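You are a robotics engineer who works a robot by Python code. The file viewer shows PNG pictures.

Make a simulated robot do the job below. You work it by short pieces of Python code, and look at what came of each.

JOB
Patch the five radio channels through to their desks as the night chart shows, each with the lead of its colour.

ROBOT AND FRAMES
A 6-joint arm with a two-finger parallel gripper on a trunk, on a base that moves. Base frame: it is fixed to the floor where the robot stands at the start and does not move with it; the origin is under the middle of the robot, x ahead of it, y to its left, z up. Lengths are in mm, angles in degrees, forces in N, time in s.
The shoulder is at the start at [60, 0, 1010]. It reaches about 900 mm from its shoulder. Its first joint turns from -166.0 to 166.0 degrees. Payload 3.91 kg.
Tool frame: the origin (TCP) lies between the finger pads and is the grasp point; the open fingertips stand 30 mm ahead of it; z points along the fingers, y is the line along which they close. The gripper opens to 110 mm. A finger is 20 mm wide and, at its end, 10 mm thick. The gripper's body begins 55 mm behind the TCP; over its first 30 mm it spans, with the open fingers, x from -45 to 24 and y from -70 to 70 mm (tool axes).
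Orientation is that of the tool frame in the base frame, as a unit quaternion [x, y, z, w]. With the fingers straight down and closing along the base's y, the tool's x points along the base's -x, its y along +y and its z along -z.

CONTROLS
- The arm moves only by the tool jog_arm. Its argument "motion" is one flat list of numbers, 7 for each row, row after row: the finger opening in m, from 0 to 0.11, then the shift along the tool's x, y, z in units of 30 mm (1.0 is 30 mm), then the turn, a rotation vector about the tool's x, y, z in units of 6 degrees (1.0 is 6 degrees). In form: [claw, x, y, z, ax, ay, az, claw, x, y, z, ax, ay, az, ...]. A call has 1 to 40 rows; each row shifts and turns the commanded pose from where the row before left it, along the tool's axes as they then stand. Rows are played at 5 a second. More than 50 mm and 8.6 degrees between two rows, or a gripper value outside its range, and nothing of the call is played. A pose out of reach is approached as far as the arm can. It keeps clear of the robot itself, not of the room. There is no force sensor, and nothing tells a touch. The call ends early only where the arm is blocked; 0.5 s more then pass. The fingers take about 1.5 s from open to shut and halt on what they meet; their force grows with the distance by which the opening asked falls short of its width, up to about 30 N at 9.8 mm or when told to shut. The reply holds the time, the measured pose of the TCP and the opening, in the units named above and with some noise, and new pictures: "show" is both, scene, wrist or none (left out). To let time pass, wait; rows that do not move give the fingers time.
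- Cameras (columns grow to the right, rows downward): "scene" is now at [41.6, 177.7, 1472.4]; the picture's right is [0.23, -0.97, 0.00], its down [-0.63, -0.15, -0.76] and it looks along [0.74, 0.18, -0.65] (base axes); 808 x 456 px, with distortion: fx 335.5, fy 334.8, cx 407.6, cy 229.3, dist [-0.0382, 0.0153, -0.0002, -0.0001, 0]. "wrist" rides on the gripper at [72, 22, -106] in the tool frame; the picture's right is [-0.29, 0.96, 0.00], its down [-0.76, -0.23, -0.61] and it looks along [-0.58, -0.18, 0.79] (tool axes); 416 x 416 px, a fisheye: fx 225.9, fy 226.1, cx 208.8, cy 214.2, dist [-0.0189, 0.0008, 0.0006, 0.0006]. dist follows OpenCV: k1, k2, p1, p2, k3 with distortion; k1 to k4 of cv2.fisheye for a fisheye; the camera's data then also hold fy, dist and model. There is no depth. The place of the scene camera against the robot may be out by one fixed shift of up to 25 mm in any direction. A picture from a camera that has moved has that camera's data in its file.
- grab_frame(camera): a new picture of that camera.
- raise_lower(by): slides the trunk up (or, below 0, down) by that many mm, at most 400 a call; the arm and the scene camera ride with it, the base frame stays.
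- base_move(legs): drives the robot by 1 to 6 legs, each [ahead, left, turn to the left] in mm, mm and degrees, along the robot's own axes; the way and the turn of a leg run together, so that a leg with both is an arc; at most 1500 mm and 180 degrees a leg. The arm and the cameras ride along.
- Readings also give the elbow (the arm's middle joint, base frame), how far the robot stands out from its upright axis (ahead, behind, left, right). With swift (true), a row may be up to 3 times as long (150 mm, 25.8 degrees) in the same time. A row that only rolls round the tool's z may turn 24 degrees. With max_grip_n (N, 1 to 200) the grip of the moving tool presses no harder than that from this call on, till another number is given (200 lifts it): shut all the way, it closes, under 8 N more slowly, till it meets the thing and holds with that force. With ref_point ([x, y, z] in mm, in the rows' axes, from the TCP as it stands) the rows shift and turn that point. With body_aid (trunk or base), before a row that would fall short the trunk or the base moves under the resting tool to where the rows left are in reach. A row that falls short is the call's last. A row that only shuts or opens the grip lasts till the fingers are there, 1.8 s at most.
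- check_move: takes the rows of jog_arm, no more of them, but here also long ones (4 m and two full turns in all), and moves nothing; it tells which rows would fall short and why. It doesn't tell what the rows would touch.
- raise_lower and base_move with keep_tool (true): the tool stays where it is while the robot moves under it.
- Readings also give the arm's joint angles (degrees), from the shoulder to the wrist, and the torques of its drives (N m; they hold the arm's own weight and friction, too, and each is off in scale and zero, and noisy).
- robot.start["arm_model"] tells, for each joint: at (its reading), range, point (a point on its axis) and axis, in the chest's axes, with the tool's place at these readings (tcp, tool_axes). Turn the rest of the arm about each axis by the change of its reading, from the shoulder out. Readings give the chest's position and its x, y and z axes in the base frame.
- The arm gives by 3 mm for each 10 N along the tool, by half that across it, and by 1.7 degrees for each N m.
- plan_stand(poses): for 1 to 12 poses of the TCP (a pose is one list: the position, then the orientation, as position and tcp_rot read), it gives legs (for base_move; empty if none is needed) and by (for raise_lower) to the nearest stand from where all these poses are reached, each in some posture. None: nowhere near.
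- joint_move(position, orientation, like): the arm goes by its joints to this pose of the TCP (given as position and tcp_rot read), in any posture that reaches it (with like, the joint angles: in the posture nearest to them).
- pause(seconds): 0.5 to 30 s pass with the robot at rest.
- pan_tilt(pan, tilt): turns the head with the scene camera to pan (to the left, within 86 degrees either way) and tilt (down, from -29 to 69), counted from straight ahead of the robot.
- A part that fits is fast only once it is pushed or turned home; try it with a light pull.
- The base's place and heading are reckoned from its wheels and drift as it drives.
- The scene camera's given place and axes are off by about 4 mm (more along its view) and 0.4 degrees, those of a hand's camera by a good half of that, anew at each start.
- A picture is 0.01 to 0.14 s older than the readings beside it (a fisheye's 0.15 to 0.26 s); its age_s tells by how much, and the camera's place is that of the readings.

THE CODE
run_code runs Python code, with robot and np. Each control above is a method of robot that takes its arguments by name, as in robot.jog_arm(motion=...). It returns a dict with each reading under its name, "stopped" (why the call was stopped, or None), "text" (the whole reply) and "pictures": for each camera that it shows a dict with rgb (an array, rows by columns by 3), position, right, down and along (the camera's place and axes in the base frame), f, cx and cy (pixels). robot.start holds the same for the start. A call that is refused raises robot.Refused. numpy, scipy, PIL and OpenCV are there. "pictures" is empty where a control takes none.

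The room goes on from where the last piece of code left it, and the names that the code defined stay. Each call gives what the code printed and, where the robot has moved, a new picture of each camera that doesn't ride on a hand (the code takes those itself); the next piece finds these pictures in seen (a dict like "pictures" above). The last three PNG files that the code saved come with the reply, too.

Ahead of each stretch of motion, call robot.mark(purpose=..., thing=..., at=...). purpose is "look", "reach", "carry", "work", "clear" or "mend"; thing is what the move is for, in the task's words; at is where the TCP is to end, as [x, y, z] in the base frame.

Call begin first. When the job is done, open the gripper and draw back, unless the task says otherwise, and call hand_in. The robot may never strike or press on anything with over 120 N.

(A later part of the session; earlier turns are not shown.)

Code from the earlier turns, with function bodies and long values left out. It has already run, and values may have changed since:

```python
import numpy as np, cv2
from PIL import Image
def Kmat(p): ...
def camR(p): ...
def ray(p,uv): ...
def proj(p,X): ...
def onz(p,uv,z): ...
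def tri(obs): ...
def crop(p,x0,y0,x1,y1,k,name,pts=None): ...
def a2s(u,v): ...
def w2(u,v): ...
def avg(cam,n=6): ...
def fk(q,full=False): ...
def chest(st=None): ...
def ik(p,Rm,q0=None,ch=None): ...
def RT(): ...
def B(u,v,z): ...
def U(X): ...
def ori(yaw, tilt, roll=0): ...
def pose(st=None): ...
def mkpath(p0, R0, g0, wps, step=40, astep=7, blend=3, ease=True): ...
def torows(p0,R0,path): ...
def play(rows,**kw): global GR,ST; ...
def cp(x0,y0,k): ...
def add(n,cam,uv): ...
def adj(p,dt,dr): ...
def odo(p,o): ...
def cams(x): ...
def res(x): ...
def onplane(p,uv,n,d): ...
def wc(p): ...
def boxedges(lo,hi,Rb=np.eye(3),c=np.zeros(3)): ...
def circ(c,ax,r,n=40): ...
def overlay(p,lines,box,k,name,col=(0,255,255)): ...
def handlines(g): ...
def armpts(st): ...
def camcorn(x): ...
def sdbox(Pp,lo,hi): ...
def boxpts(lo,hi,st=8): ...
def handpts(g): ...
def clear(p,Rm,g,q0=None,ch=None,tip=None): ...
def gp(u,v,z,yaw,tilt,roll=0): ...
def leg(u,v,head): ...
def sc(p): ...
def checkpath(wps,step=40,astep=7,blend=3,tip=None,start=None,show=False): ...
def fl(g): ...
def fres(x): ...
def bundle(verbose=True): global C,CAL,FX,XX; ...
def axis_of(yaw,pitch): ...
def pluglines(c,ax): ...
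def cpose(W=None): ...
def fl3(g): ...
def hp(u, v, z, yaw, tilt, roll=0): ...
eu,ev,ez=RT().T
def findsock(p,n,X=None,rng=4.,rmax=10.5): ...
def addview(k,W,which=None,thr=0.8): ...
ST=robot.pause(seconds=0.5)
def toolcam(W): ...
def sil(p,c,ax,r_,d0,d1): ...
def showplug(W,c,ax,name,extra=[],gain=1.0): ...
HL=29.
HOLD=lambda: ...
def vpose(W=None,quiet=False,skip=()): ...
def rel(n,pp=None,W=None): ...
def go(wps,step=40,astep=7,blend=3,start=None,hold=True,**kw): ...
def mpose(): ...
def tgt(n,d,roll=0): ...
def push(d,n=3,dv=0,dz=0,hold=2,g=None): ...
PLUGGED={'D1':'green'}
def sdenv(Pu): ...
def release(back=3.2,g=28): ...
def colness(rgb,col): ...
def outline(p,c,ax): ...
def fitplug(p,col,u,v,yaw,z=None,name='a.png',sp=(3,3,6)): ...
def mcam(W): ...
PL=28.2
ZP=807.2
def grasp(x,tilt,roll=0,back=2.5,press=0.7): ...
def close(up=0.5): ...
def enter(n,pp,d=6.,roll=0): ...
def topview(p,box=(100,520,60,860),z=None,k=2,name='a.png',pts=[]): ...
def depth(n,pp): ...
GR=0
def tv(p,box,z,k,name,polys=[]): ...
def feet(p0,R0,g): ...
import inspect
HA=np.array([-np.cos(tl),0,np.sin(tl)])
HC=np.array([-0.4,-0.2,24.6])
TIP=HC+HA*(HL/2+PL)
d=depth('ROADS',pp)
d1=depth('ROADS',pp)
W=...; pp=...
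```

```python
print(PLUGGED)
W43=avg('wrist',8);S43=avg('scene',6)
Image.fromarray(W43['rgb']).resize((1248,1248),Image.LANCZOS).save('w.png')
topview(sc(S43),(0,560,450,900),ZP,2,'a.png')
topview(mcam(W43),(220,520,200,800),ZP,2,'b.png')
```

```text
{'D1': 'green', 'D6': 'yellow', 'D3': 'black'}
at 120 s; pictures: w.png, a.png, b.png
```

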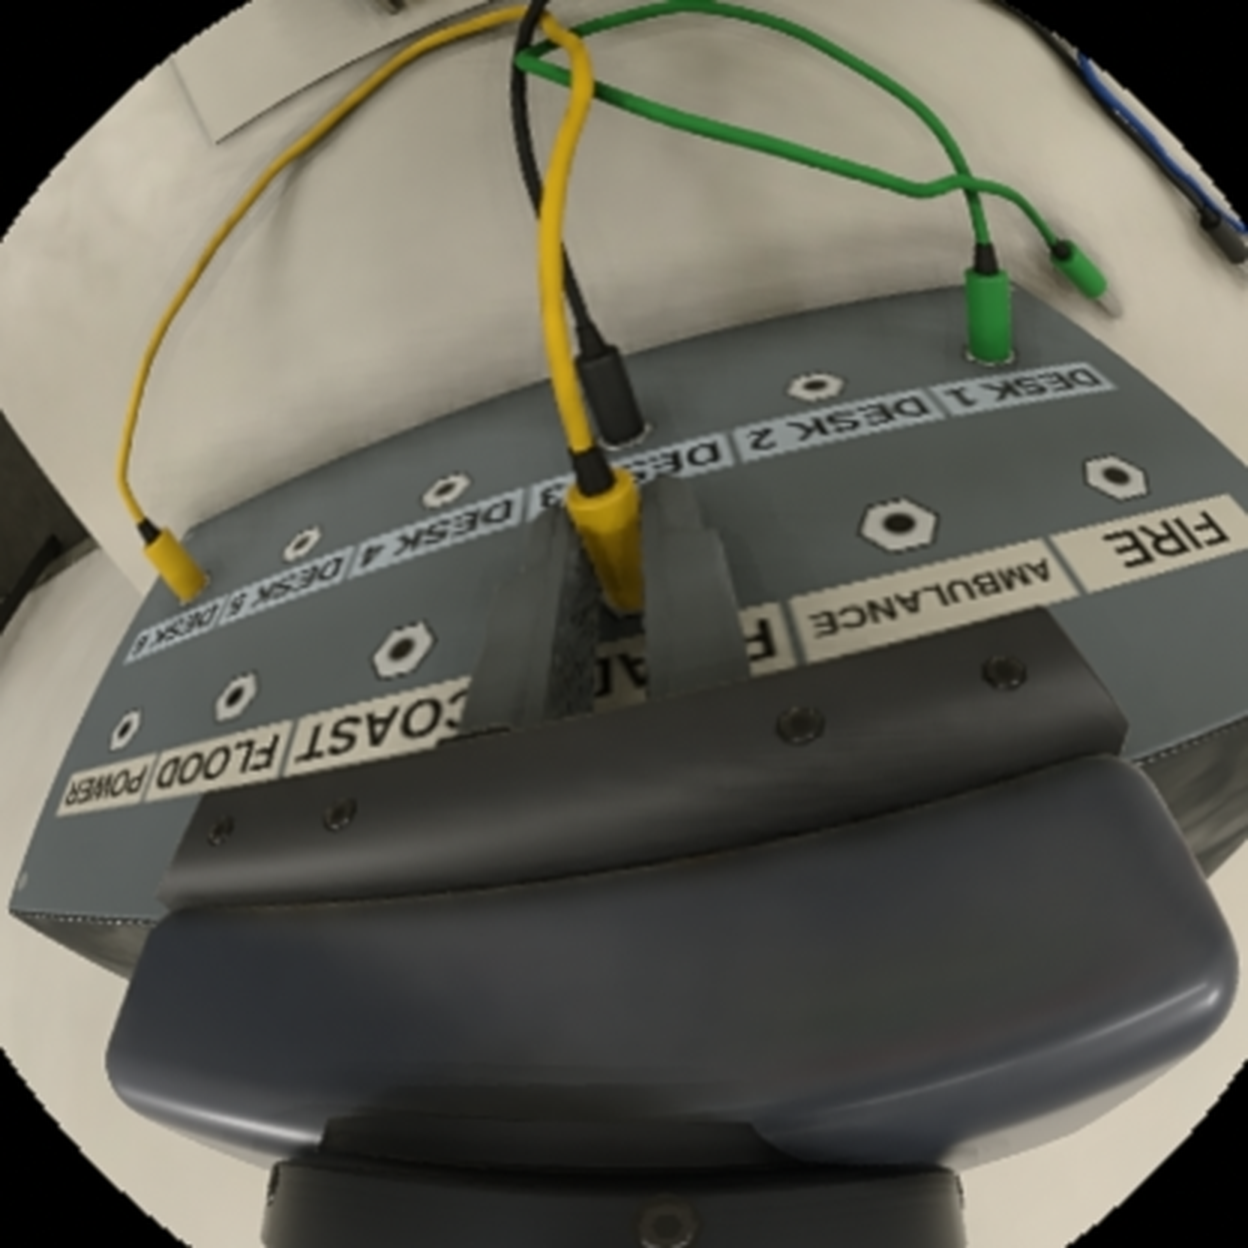

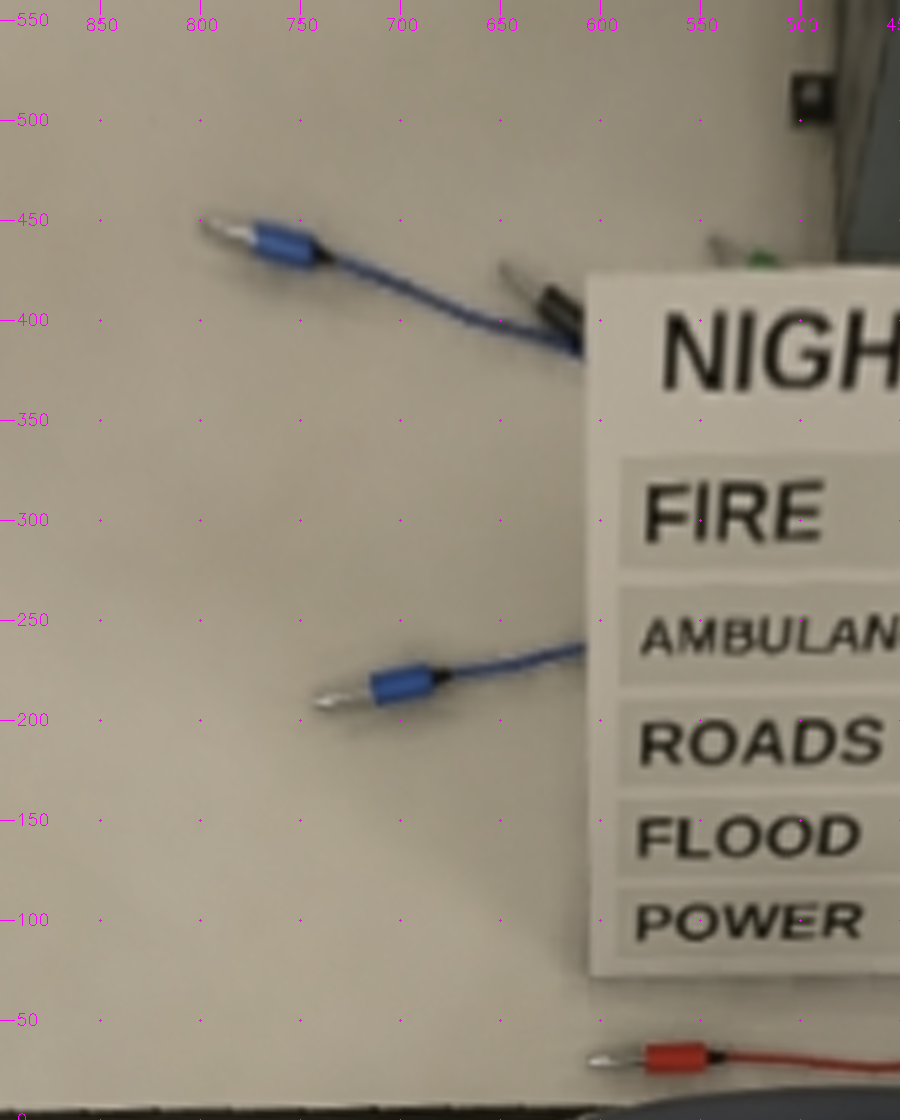

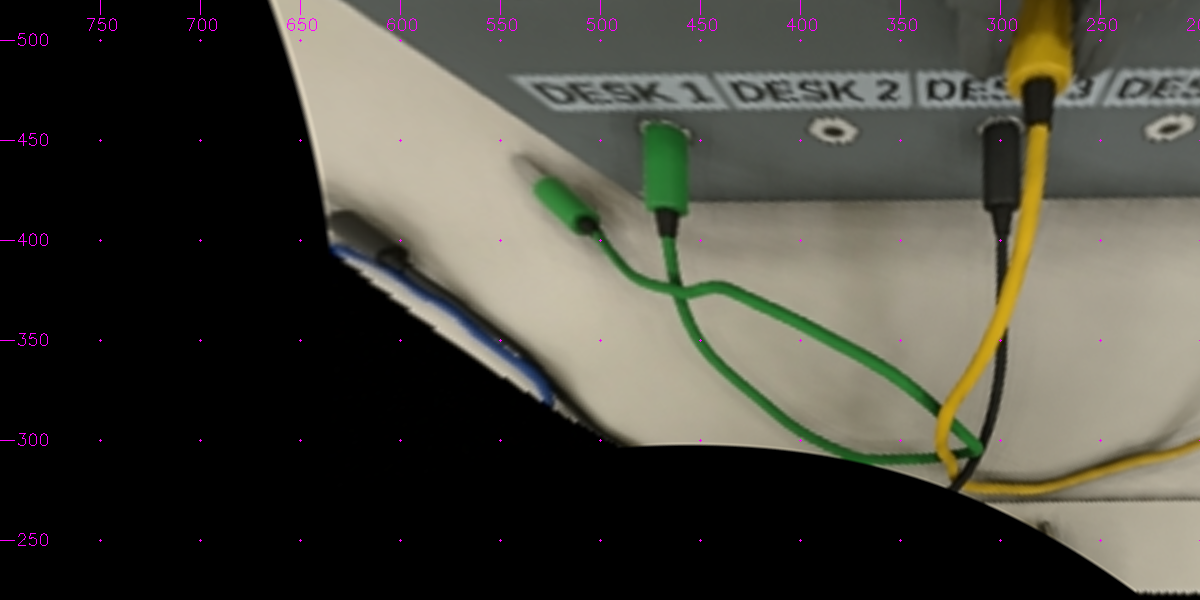

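```python
PLUGGED['ROADS']='yellow'
ps=sc(S43)
b2=fitplug(ps,'blue',438,760,72,name='a.png');b1=fitplug(ps,'blue',217,700,101,name='b.png')
g1=fitplug(mcam(W43),'green',418,517,42,name='c.png')
for nm,x in(('b1',b1),('b2',b2),('g',g1)):
    for tl_ in(18,9):
        p_,R_,gz=grasp(x,tl_,0,back=2)
        q,e,o=clear(p_,R_,24,ST['joint angles']);print(nm,tl_,q.round(0),round(e,2),o[:3])
HA0,HC0,TIP0=HA,HC,TIP
tl=np.radians(18);HA=np.array([-np.cos(tl),0,np.sin(tl)]);HC=np.array([-3,-0.2,26.8]);TIP=HC+HA*(HL/2+PL)
for n in('D2','D4'):
  for rl in(-12,-8,0,8,12):
    for d in(-7,29):
        q,e,o=clear(*tgt(n,d,rl),14,ST['joint angles']);print(n,rl,d,q.round(0),o[:3])
HA,HC,TIP=HA0,HC0,TIP0
```

```text
blue fit [436.39 756.9   75.49]
blue fit [217.73 698.78 100.9 ]
green fit [415.9  515.52  47.58]
b1 18 [ -23.   62.    0.   96.   45.   25. -119.] 0.0 [(-25.5, 'fore/chart'), (-5.9, 'neck/chart'), (29.1, 'cam/gus')]
b1 9 [-28.  61.   0.  94.  22.  23. -93.] 0.0 [(9.0, 'fore/chart'), (18.3, 'neck/chart'), (31.8, 'cam/chart')]
b2 18 [-21.  78.   0.  48.  21.  44. -68.] 0.0 [(53.4, 'fore2/chart'), (56.3, 'fore/chart'), (62.2, 'fore2/gus')]
b2 9 [-24.  81.   0.  41.   9.  53. -57.] 0.0 [(50.8, 'fore2/chart'), (60.5, 'fore/chart'), (75.0, 'fore2/gus')]
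g 18 [  1.  69.   0.  74.  29.  29. -73.] 0.0 [(-21.8, 'body/bay'), (-1.2, 'fing/bay'), (-0.2, 'neck/bay')]
g 9 [ -2.  70.   0.  68.  11.  36. -54.] 0.0 [(-21.7, 'body/bay'), (-10.4, 'neck/bay'), (-1.1, 'fing/bay')]
D2 -12 -7 [  7.  55.   0.  91. -33.  17.  22.] [(30.5, 'body/ROADS'), (32.2, 'fore/chart'), (34.9, 'fing/D1')]
D2 -12 29 [  6.  58.   0.  83. -27.  21.  15.] [(0.6, 'body/bay'), (6.8, 'fing/bay'), (21.7, 'body/ROADS')]
D2 -8 -7 [  9.  55.   0.  91. -18.  16.   6.] [(24.0, 'body/ROADS'), (33.6, 'fore/chart'), (35.6, 'neck/chart')]
D2 -8 29 [  8.  58.   0.  83. -14.  21.   3.] [(0.5, 'body/bay'), (6.8, 'fing/bay'), (15.1, 'body/ROADS')]
D2 0 -7 [ 13.  55.   0.  89.  13.  18. -25.] [(11.3, 'body/ROADS'), (34.8, 'fore/chart'), (36.3, 'neck/chart')]
D2 0 29 [ 12.  58.   0.  82.  10.  23. -20.] [(0.4, 'body/bay'), (2.6, 'body/ROADS'), (6.8, 'fing/bay')]
D2 8 -7 [ 16.  56.   0.  88.  32.  24. -43.] [(3.8, 'body/ROADS'), (33.8, 'fore/chart'), (35.5, 'fing/ROADS')]
D2 8 29 [ 15.  59.   0.  80.  27.  28. -37.] [(0.0, 'body/ROADS'), (0.3, 'body/bay'), (6.8, 'fing/bay')]
D2 12 -7 [ 18.  57.   0.  87.  38.  28. -49.] [(0.9, 'body/ROADS'), (32.3, 'fore/chart'), (32.9, 'fing/ROADS')]
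D2 12 29 [ 17.  60.   0.  79.  33.  31. -42.] [(0.0, 'body/ROADS'), (0.2, 'body/bay'), (6.8, 'fing/bay')]
D4 -12 -7 [ 22.  58.   0.  84. -13.  17. -13.] [(0.8, 'body/ROADS'), (23.7, 'cam/gus'), (32.0, 'fore/chart')]
D4 -12 29 [ 21.  61.   0.  76. -11.  22. -13.] [(-0.4, 'body/bay'), (0.0, 'body/ROADS'), (5.8, 'fing/bay')]
D4 -8 -7 [ 24.  58.   0.  83.   1.  20. -26.] [(3.8, 'body/ROADS'), (22.2, 'cam/gus'), (33.5, 'fore/chart')]
D4 -8 29 [ 22.  61.   0.  75.  -1.  24. -23.] [(-0.5, 'body/bay'), (0.0, 'body/ROADS'), (5.8, 'fing/bay')]
D4 0 -7 [ 27.  59.   0.  80.  19.  26. -43.] [(11.4, 'body/ROADS'), (23.2, 'cam/gus'), (32.7, 'fore/gus')]
D4 0 29 [ 25.  62.   0.  72.  15.  30. -38.] [(-0.6, 'body/bay'), (2.8, 'body/ROADS'), (5.8, 'fing/bay')]
D4 8 -7 [ 30.  61.   0.  76.  29.  34. -52.] [(24.2, 'body/ROADS'), (29.8, 'cam/gus'), (32.0, 'fore/gus')]
D4 8 29 [ 28.  64.   0.  68.  25.  38. -46.] [(-0.7, 'body/bay'), (5.8, 'fing/bay'), (15.3, 'body/ROADS')]
D4 12 -7 [ 32.  62.   0.  74.  32.  39. -54.] [(30.7, 'body/ROADS'), (31.3, 'fore/chart'), (34.1, 'cam/gus')]
D4 12 29 [ 30.  65.   0.  66.  29.  42. -49.] [(-0.8, 'body/bay'), (5.8, 'fing/bay'), (21.5, 'neck/bay')]
at 120 s; pictures: a.png, b.png, c.png
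```

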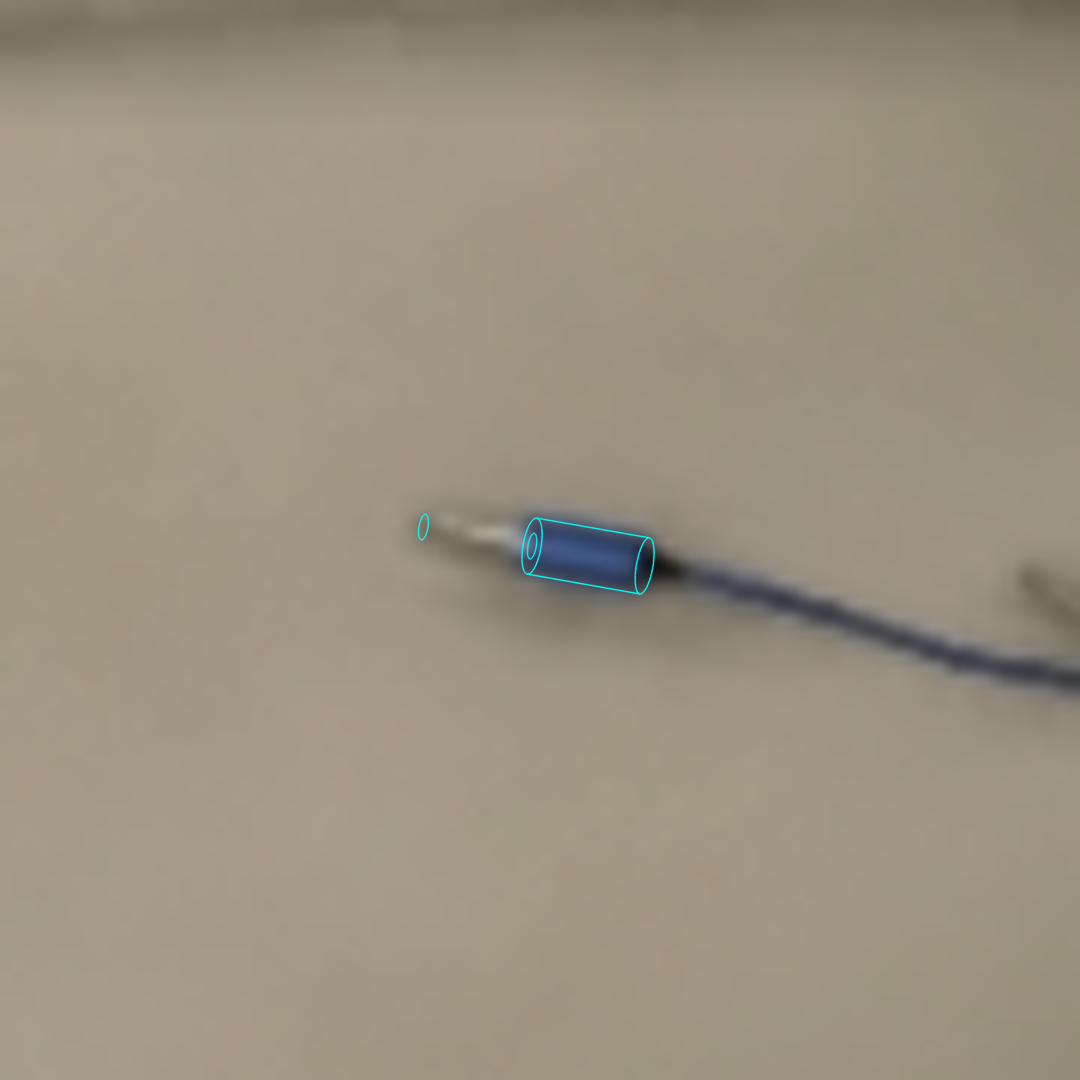

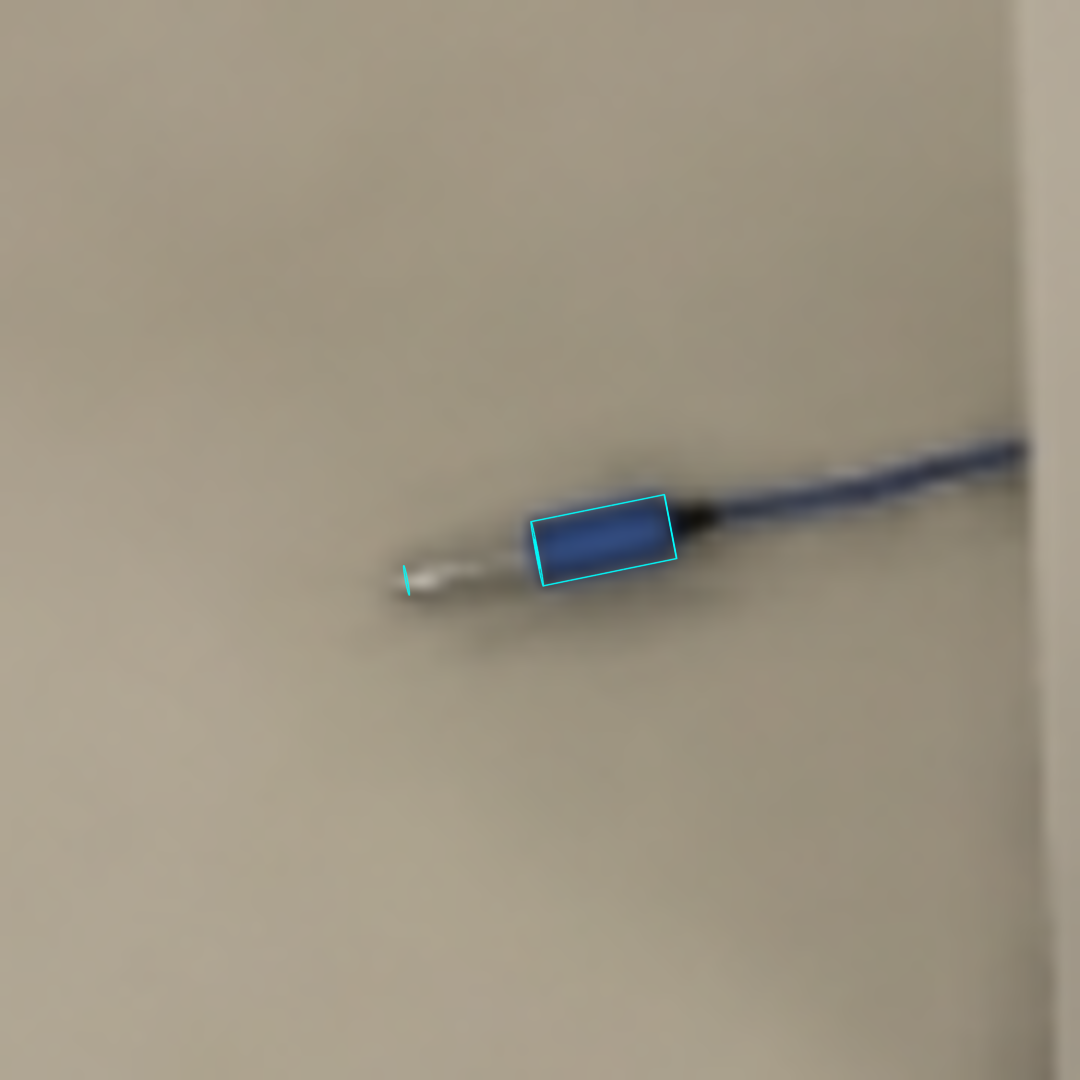

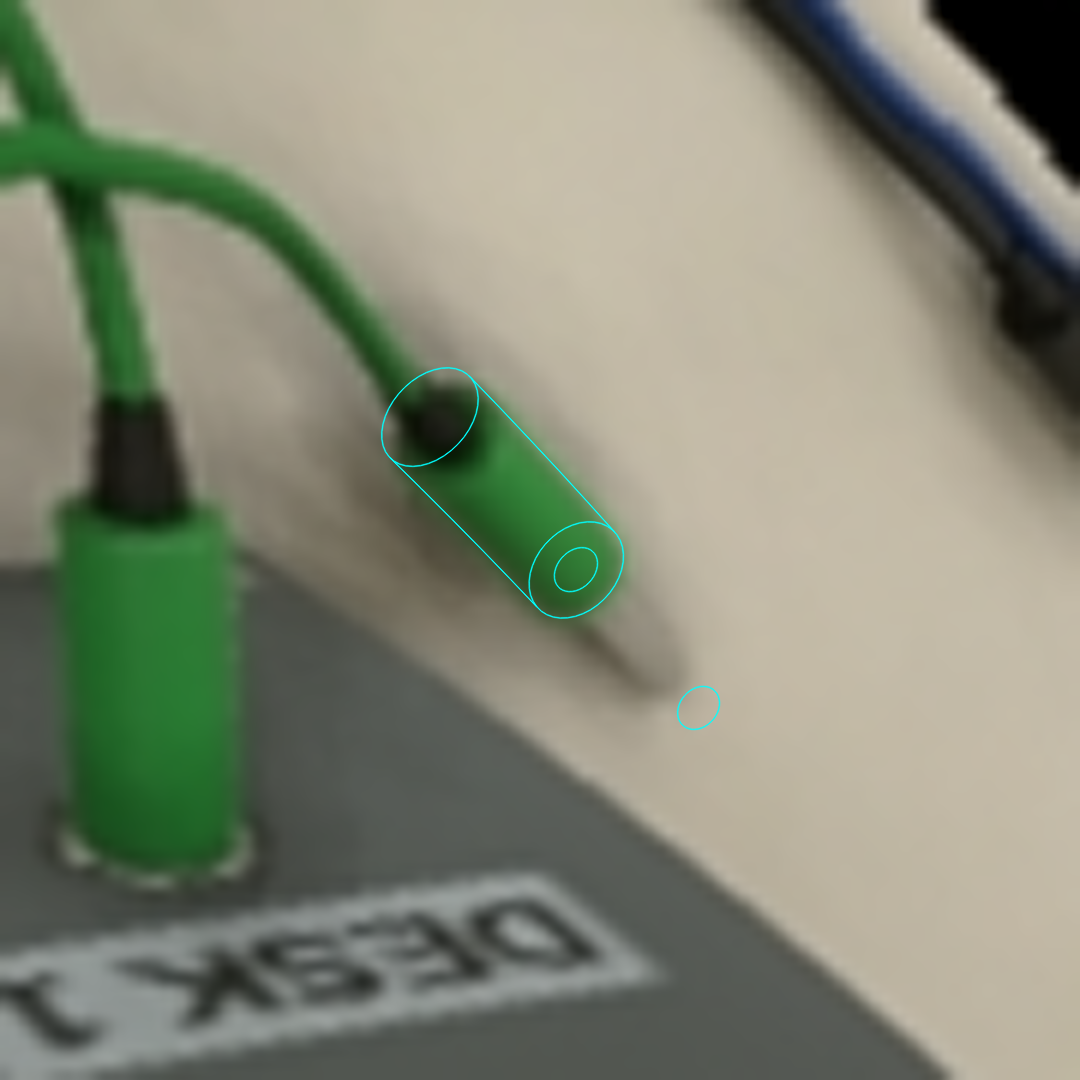

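```python
p0,R0=mpose()
pg,Rg,gz=grasp(b2,18,0,back=3.6,press=0.7)
ab=axis_of(b2[2],0)
wps=[(p0-R0[:,2]*28-eu*4,R0,28,14),(*gp(385,350,985,3,9),28,40),(*gp(385,520,975,30,12),28,45),(*gp(420,690,910,65,17),28,45),(pg+ez*40-ab*4,Rg,28,25)]
GRs=GR;GR=28;checkpath(wps,show=True);GR=GRs
```

```text
0 [402.74 307.58 970.55] [ 17.  54.   0.  70.   3.  47. -20.] [(5.4, 'fing/bay'), (6.2, 'fing/ROADS')]
1 [400.68 307.54 976.94] [ 18.  53.   0.  71.   3.  47. -20.] [(6.2, 'fing/ROADS'), (7.5, 'fing/bay')]
2 [396.21 313.07 987.12] [ 17.  51.   0.  72.   3.  48. -20.] [(8.1, 'fing/ROADS'), (11.8, 'fing/bay')]
3 [389.86 330.21 998.  ] [ 16.  49.   0.  74.   4.  48. -20.] [(15.7, 'fing/ROADS'), (17.5, 'fing/bay')]
4 [ 384.67  360.23 1004.23] [ 13.  47.   0.  77.   4.  47. -21.] [(21.2, 'fing/bay'), (32.9, 'fing/ROADS')]
5 [ 381.33  400.25 1005.78] [  9.  45.   0.  80.   5.  46. -23.] [(22.3, 'fing/bay'), (51.7, 'body/bay')]
6 [ 380.83  442.38 1003.65] [  5.  45.   0.  81.   6.  44. -26.] [(20.2, 'fing/bay'), (49.0, 'body/bay')]
7 [381.51 483.56 999.9 ] [  0.  45.   0.  82.   7.  43. -30.] [(17.2, 'fing/bay'), (44.3, 'body/bay')]
8 [384.36 521.69 993.11] [ -3.  46.   0.  81.   9.  42. -34.] [(22.0, 'fing/bay'), (35.9, 'body/bay')]
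9 [389.42 556.72 983.19] [ -7.  49.   0.  79.  11.  42. -39.] [(28.5, 'body/bay'), (47.3, 'fing/bay')]
10 [396.3  589.2  970.74] [ -9.  51.   0.  77.  13.  41. -44.] [(39.8, 'body/bay'), (54.5, 'cam/chart')]
11 [403.36 621.43 958.02] [-12.  54.   0.  73.  15.  42. -50.] [(65.5, 'fore/gus'), (67.6, 'body/bay')]
12 [410.21 652.43 944.92] [-14.  58.   0.  69.  17.  43. -55.] [(69.1, 'fore/gus'), (82.6, 'fore2/gus')]
13 [416.28 678.81 930.39] [-16.  61.   0.  65.  18.  43. -59.] [(71.4, 'fore2/gus'), (72.8, 'fore/gus')]
14 [421.54 700.41 914.37] [-18.  65.   0.  61.  19.  44. -63.] [(62.8, 'fore2/gus'), (73.8, 'fore/gus')]
15 [426.03 717.55 897.07] [-19.  68.   0.  58.  20.  45. -65.] [(65.7, 'fore2/gus'), (76.7, 'fore/gus')]
16 [429.52 730.65 883.05] [-20.  71.   0.  55.  20.  46. -66.] [(65.6, 'fore2/gus'), (83.2, 'fore/gus')]
17 [431.66 738.71 874.42] [-20.  73.   0.  52.  20.  46. -67.] [(67.3, 'fore2/gus'), (83.0, 'fore/chart')]
18 [432.48 741.79 871.12] [-21.  73.   0.  52.  20.  46. -68.] [(66.4, 'fore2/gus'), (81.1, 'fore/chart')]
rows 19 clear [((5.4, 0), 'fing/bay'), ((6.2, 0), 'fing/ROADS'), ((14.8, 0), 'body/bay'), ((35.4, 0), 'neck/bay'), ((45.4, 8), 'cam/chart')]
qmin [-21.  45.   0.  52.   3.  41. -68.] qmax [ 18.  73.   0.  82.  20.  48. -20.] dq [4. 3. 0. 4. 2. 1. 6.]
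at 120 s; pictures: none, as the robot has not moved
```

```python
robot.mark(purpose='clear',thing='yellow plug in ROADS',at=list(wps[0][0]))
release(back=2.5)
robot.mark(purpose='reach',thing='plug of the blue lead',at=list(pg))
go(wps)
W44=avg('wrist',6);p44=mcam(W44);p0,R0=mpose()
b2w=fitplug(p44,'blue',*b2,name='a.png')
Image.fromarray(W44['rgb']).resize((1040,1040),Image.LANCZOS).save('w.png')
```

```text
t 125.7 U [431.6  741.7  873.11] err [-0.88 -0.1   1.99] rot err [ 0.32 -0.18 -0.33] gap 27.9 
 q [-20.7, 72.7, 0.0, 52.2, 20.4, 45.8, -68.0] tau [0.29, -23.73, -0.05, -5.26, 0.3, -0.17, -0.05] chest z 1149.9
blue fit [436.26 761.31  75.14]
at 126 s; pictures: scene, a.png, w.png
```

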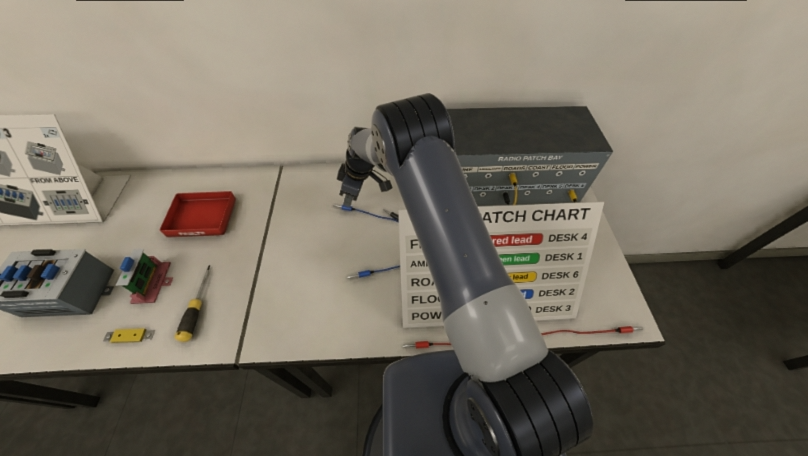

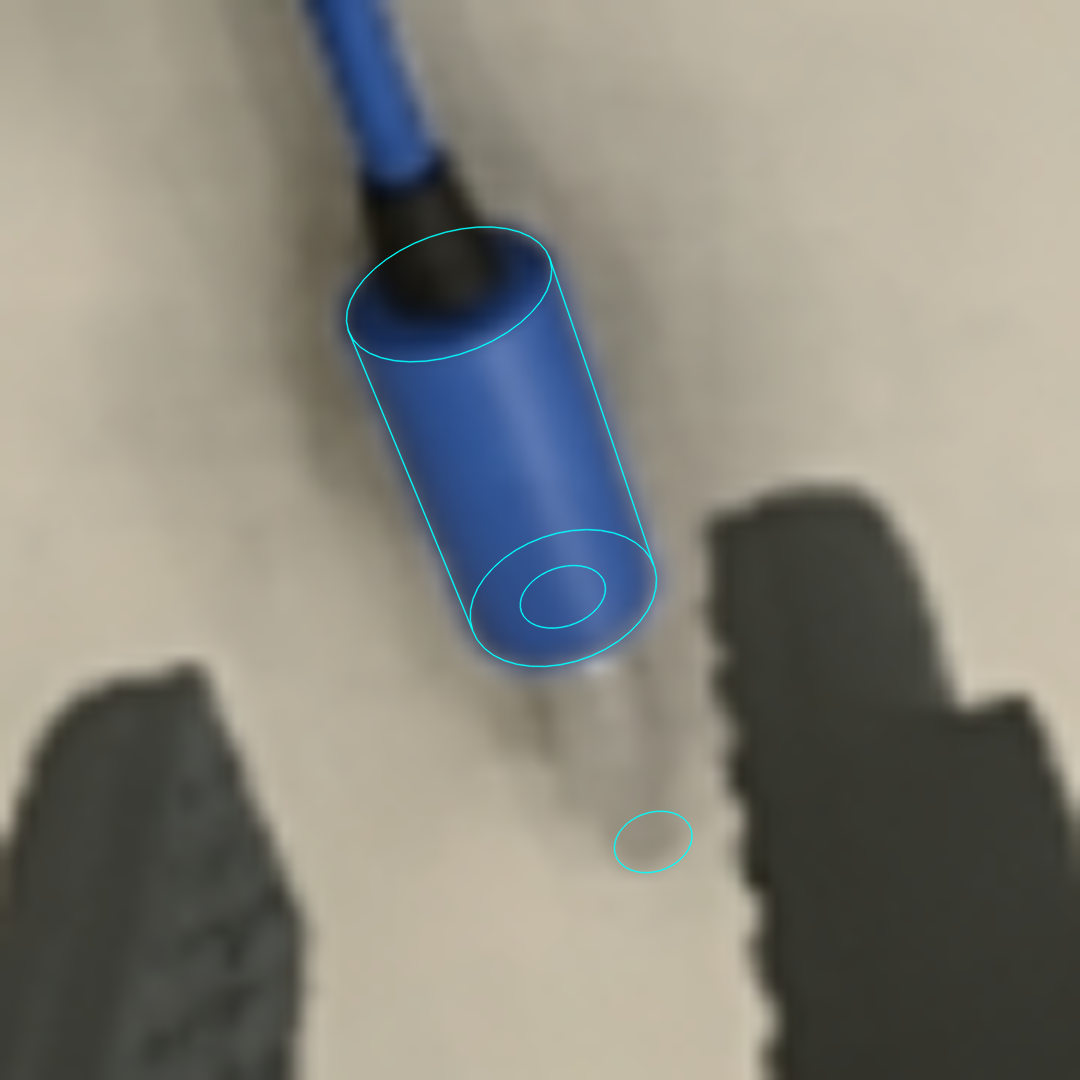

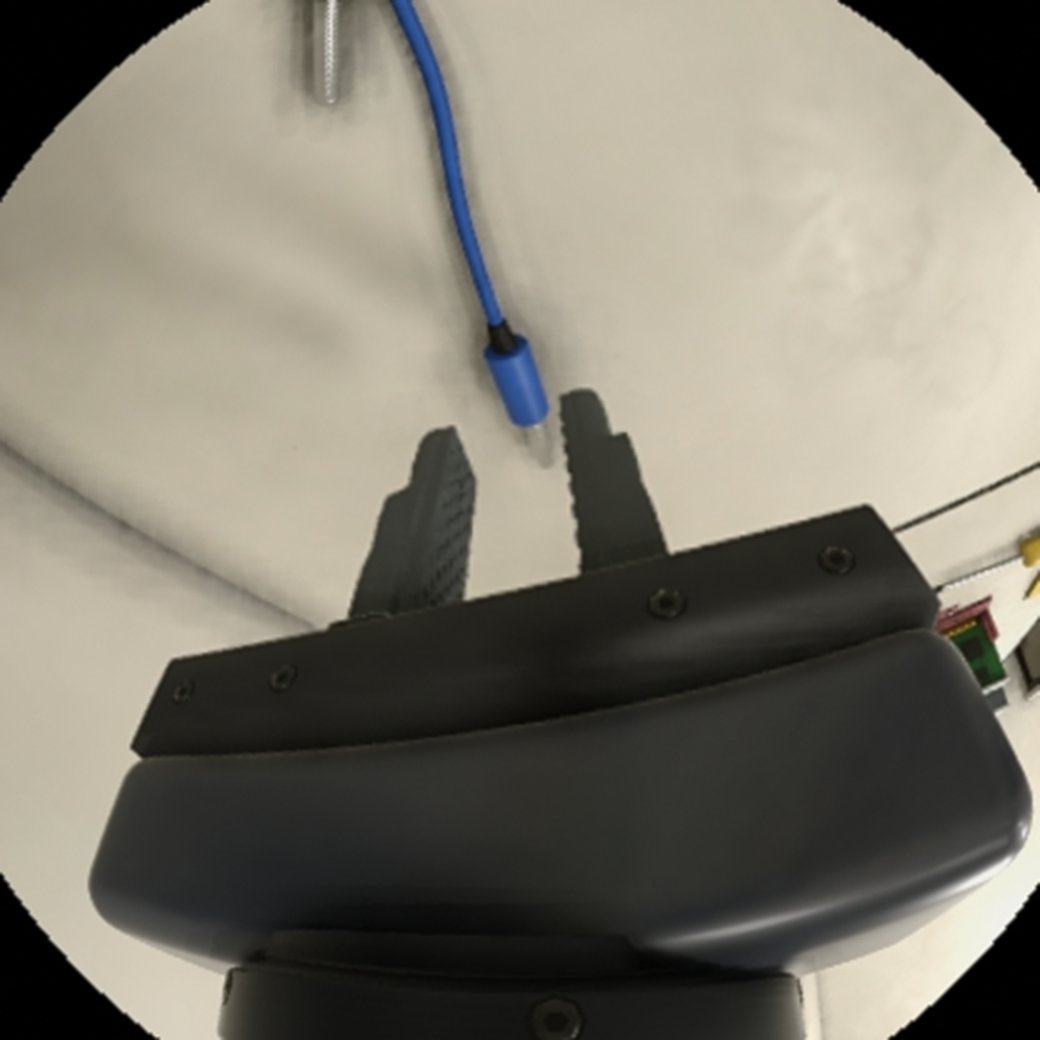

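```python
x=b2w.copy();x[1]-=0.8
pg,Rg,gz=grasp(x,18,0,back=3.6,press=0.6);print(U(pg),gz)
go([(pg+ez*10,Rg,24,16),(pg,Rg,22,5)],blend=2,start=(p0,R0))
W=avg('wrist',4);pw=mcam(W);p1,R1=mpose()
xf=fitplug(pw,'blue',*b2w)
print('handle in tool',R1.T@(B(xf[0],xf[1],ZP)-p1))
```

```text
[433.28 749.3  831.22] 25.88896139266118
t 127.6 U [433.99 750.16 832.11] err [0.7  0.85 0.89] rot err [-0.13 -0.03  0.11] gap 21.8 
 q [-21.2, 78.5, 0.0, 48.0, 21.0, 44.7, -67.6] tau [-0.97, -23.34, -0.15, -4.31, 0.29, 0.11, 0.05] chest z 1149.9
blue fit [436.94 762.89  75.12]
handle in tool [-4.71  0.36 27.73]
at 128 s; pictures: scene, a.png
```

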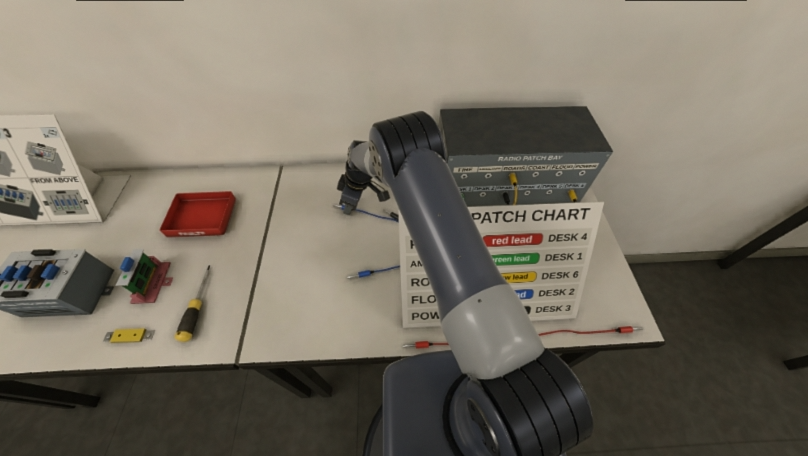

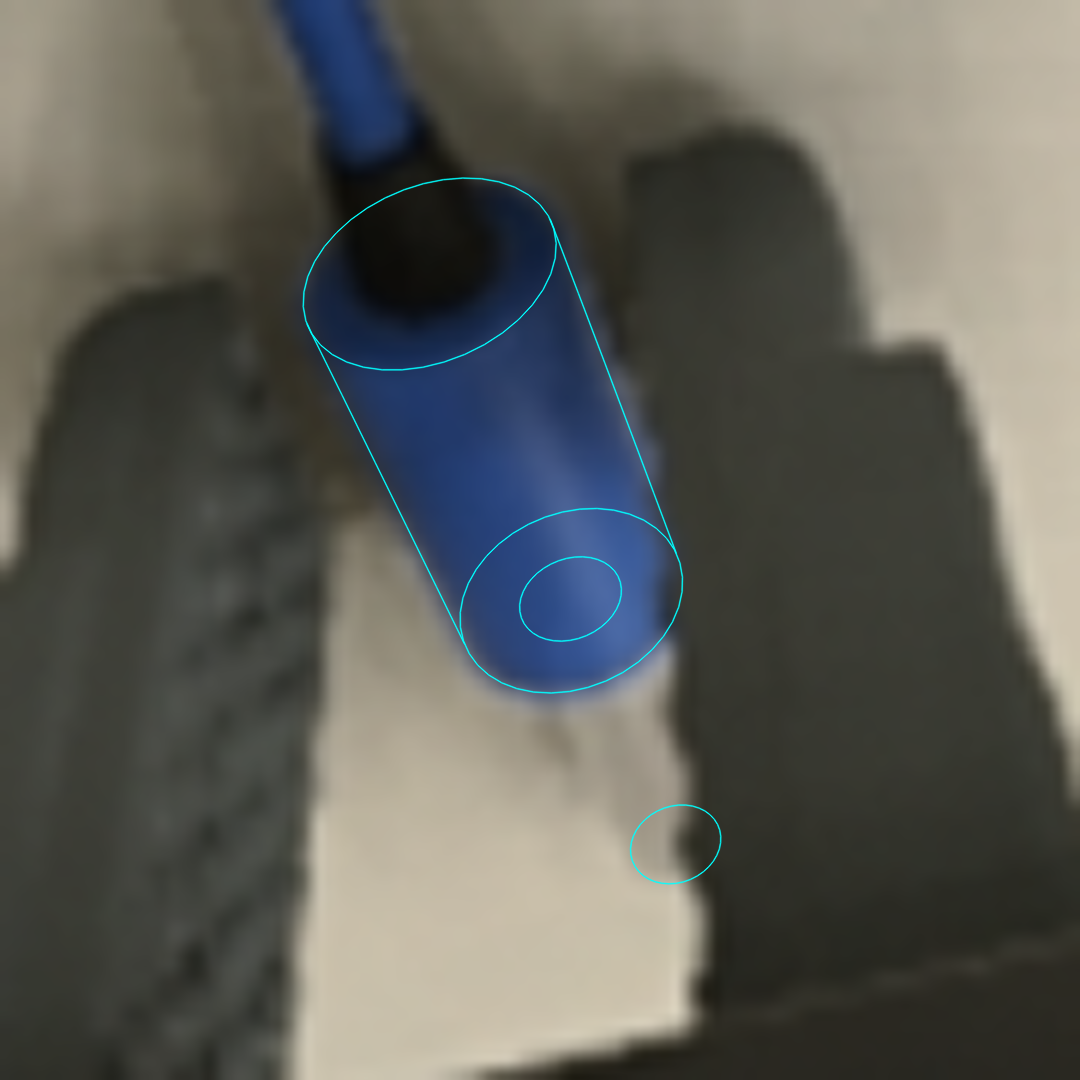

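```python
ab=axis_of(xf[2],0)
t=R1.T@(ab*1.0-ez*0.3)/30
play([[0.016,*t,0,0,0],[0,0,0,0,0,0,0],[0,0,0,0,0,0,0]])
p3,R3=mpose();print('gap',ST['finger_gap'],U(p3),ST['joint torques'])
W=avg('wrist',6)
print(R3.T@(B(xf[0],xf[1],ZP)-p3))
tl=np.radians(18);HA=np.array([-np.cos(tl),0,np.sin(tl)])
HC=np.array([-3.7,-0.2,27.1]);GZ=26;TIP=HC+HA*(HL/2+PL)
showplug(W,HC,HA,'a.png')
wps=[(*gp(435,757,840,75,18),0,12),(*gp(415,715,935,68,16),0,35),(*gp(372,610,965,48,14),0,40),(*gp(362,500,935,22,14),0,35),(*gp(362,420,903,6,17,-4),0,25),(*tgt('D2',-14,-6),0,18),(*tgt('D2',-7,-6),0,7)]
checkpath(wps,tip=TIP,show=True)
```

```text
gap 13.6 [434.53 750.51 831.91] [-0.97, -21.9, 0.17, -4.47, 0.37, 0.16, 0.06]
[-4.39  0.78 27.38]
0 [434.41 750.41 834.96] [-21.  78.   0.  48.  21.  45. -67.] [(56.5, 'fore2/chart'), (59.7, 'fore/chart')]
1 [434.11 750.18 840.87] [-21.  77.   0.  49.  21.  45. -67.] [(61.2, 'fore2/chart'), (63.3, 'fore/chart')]
2 [433.47 749.45 850.97] [-21.  76.   0.  50.  20.  45. -67.] [(69.0, 'fore2/gus'), (69.3, 'fore2/chart')]
3 [431.13 745.32 868.34] [-21.  73.   0.  52.  20.  46. -66.] [(69.3, 'fore2/gus'), (80.2, 'fore/chart')]
4 [426.86 737.15 891.79] [-21.  70.   0.  55.  19.  46. -65.] [(69.9, 'fore2/gus'), (86.3, 'fore/gus')]
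5 [420.54 724.57 920.67] [-20.  65.   0.  59.  18.  47. -62.] [(72.7, 'fore2/gus'), (83.7, 'fore/gus')]
6 [411.47 705.22 946.33] [-19.  60.   0.  64.  17.  46. -59.] [(81.9, 'fore/gus'), (85.9, 'fore2/gus')]
7 [399.78 679.1  965.47] [-17.  56.   0.  69.  16.  45. -55.] [(76.2, 'cam/chart'), (81.0, 'fore/gus')]
8 [385.9  646.55 977.61] [-15.  51.   0.  75.  14.  43. -51.] [(55.4, 'cam/chart'), (76.5, 'fore/gus')]
9 [374.24 613.21 982.54] [-12.  48.   0.  80.  13.  41. -46.] [(39.0, 'cam/chart'), (66.7, 'fore/gus')]
10 [366.32 581.85 981.8 ] [ -9.  46.   0.  84.  12.  38. -42.] [(26.8, 'cam/chart'), (56.0, 'body/bay')]
11 [362.08 552.44 975.49] [ -7.  46.   0.  87.  12.  35. -37.] [(16.0, 'cam/chart'), (39.0, 'body/bay')]
12 [359.17 524.1  967.34] [ -4.  46.   0.  89.  11.  33. -33.] [(7.1, 'cam/chart'), (20.5, 'body/bay')]
13 [357.02 497.52 958.7 ] [ -1.  46.   0.  90.   9.  30. -29.] [(6.0, 'cam/chart'), (19.8, 'body/bay')]
14 [355.65 472.77 949.55] [  1.  47.   0.  91.   7.  27. -24.] [(9.4, 'cam/chart'), (12.4, 'pin/bay')]
15 [354.98 449.82 939.93] [  3.  48.   0.  92.   4.  24. -19.] [(11.3, 'pin/bay'), (13.1, 'cam/chart')]
16 [354.5  429.17 930.05] [  5.  49.   0.  93.   1.  21. -14.] [(10.8, 'pin/bay'), (18.0, 'cam/chart')]
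17 [354.12 411.12 919.92] [  7.  51.   0.  93.  -2.  19. -10.] [(10.7, 'pin/bay'), (20.4, 'fing/D1')]
18 [353.85 395.65 909.58] [ 8. 52.  0. 93. -5. 17. -7.] [(10.7, 'pin/bay'), (22.4, 'fing/D1')]
19 [355.01 384.   901.17] [ 9. 54.  0. 92. -7. 16. -5.] [(9.4, 'pin/bay'), (30.5, 'fing/D1')]
20 [357.06 376.84 896.  ] [10. 55.  0. 91. -9. 15. -3.] [(7.3, 'pin/bay'), (24.6, 'body/ROADS')]
21 [359.16 374.14 894.03] [10. 55.  0. 91. -9. 16. -3.] [(5.2, 'pin/bay'), (21.2, 'body/ROADS')]
22 [360.48 374.15 894.03] [10. 55.  0. 91. -9. 16. -3.] [(3.9, 'pin/bay'), (20.9, 'body/ROADS')]
rows 23 clear [((3.9, 22), 'pin/bay'), ((6.0, 13), 'cam/chart'), ((19.8, 13), 'body/bay'), ((20.4, 17), 'fing/D1'), ((20.9, 22), 'body/ROADS')]
qmin [-21.  46.   0.  48.  -9.  15. -67.] qmax [10. 78.  0. 93. 21. 47. -3.] dq [3. 5. 0. 6. 3. 3. 5.]
at 129 s; pictures: scene, a.png
```

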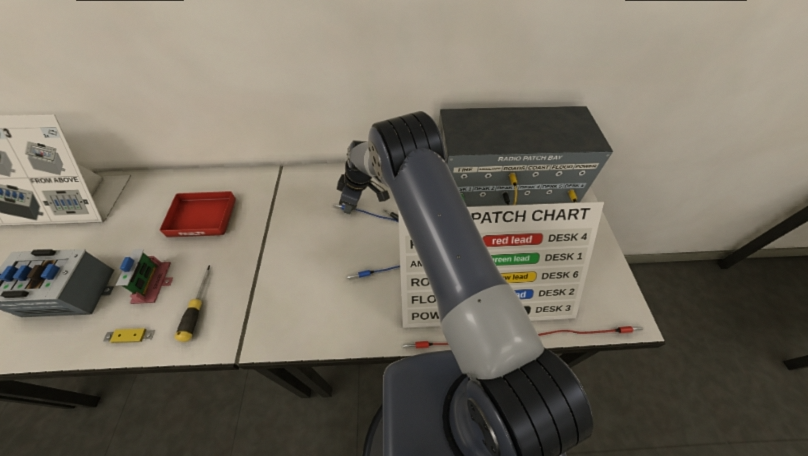

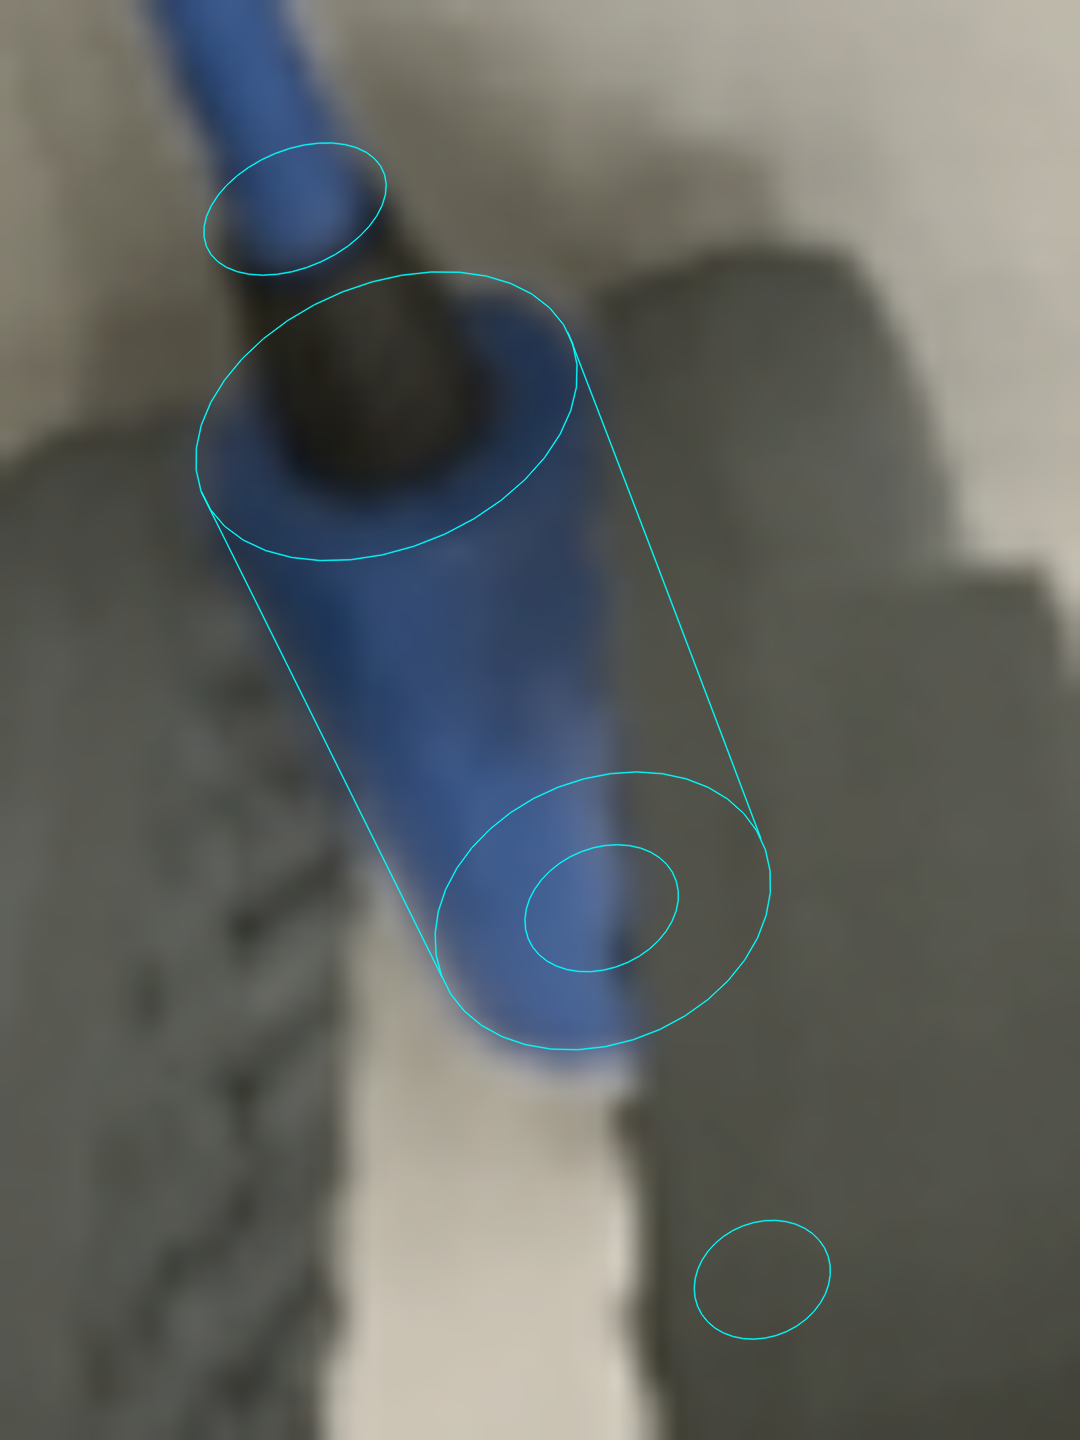

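```python
HC=np.array([-4.5,-0.2,27.3]);TIP=HC+HA*(HL/2+PL)
wps=[(*gp(435,757,840,75,18),0,12),(*gp(415,715,935,68,16),0,35),(*gp(376,610,960,48,12),0,40),(*gp(363,505,920,24,11),0,35),(*gp(361,425,900,7,16,-4),0,25),(*tgt('D2',-14,-6),0,18),(*tgt('D2',-7,-6),0,7)]
checkpath(wps,tip=TIP)
```

```text
rows 23 clear [((3.9, 22), 'pin/bay'), ((10.6, 12), 'body/bay'), ((14.6, 12), 'cam/chart'), ((16.6, 16), 'pin/D1'), ((17.6, 17), 'fing/D1')]
qmin [-21.  48.   0.  48.  -9.  15. -67.] qmax [10. 78.  0. 93. 21. 47. -3.] dq [3. 5. 0. 5. 3. 4. 5.]
at 129 s; pictures: none, as the robot has not moved
```

```python
robot.mark(purpose='carry',thing='blue lead plug to DESK 2',at=list(wps[-1][0]))
go(wps)
W=avg('wrist',6);W45=W
pp=rel('D2',W=W)
Image.fromarray(W['rgb']).resize((1040,1040),Image.LANCZOS).save('w.png')
showplug(W,HC,HA,'a.png')
```

```text
t 134.2 U [359.51 374.06 892.84] err [-0.15 -0.08 -1.13] rot err [-0.19 -0.27  0.12] gap 13.6 
 q [9.9, 55.2, 0.0, 90.8, -8.5, 15.1, -3.3] tau [0.05, -18.45, -0.17, -3.89, -0.06, -0.37, 0.03] chest z 1148.9
['D4', 'D5', 'POWER'] corr [-0.41  0.59 -0.47] [0.02 0.   0.  ] rms px 0.02 sd [0.62 0.42 0.54]
tip-D2 [-7.35  1.03 -1.22] yaw 0.01 pitch 0.26
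at 134 s; pictures: scene, w.png, a.png
```

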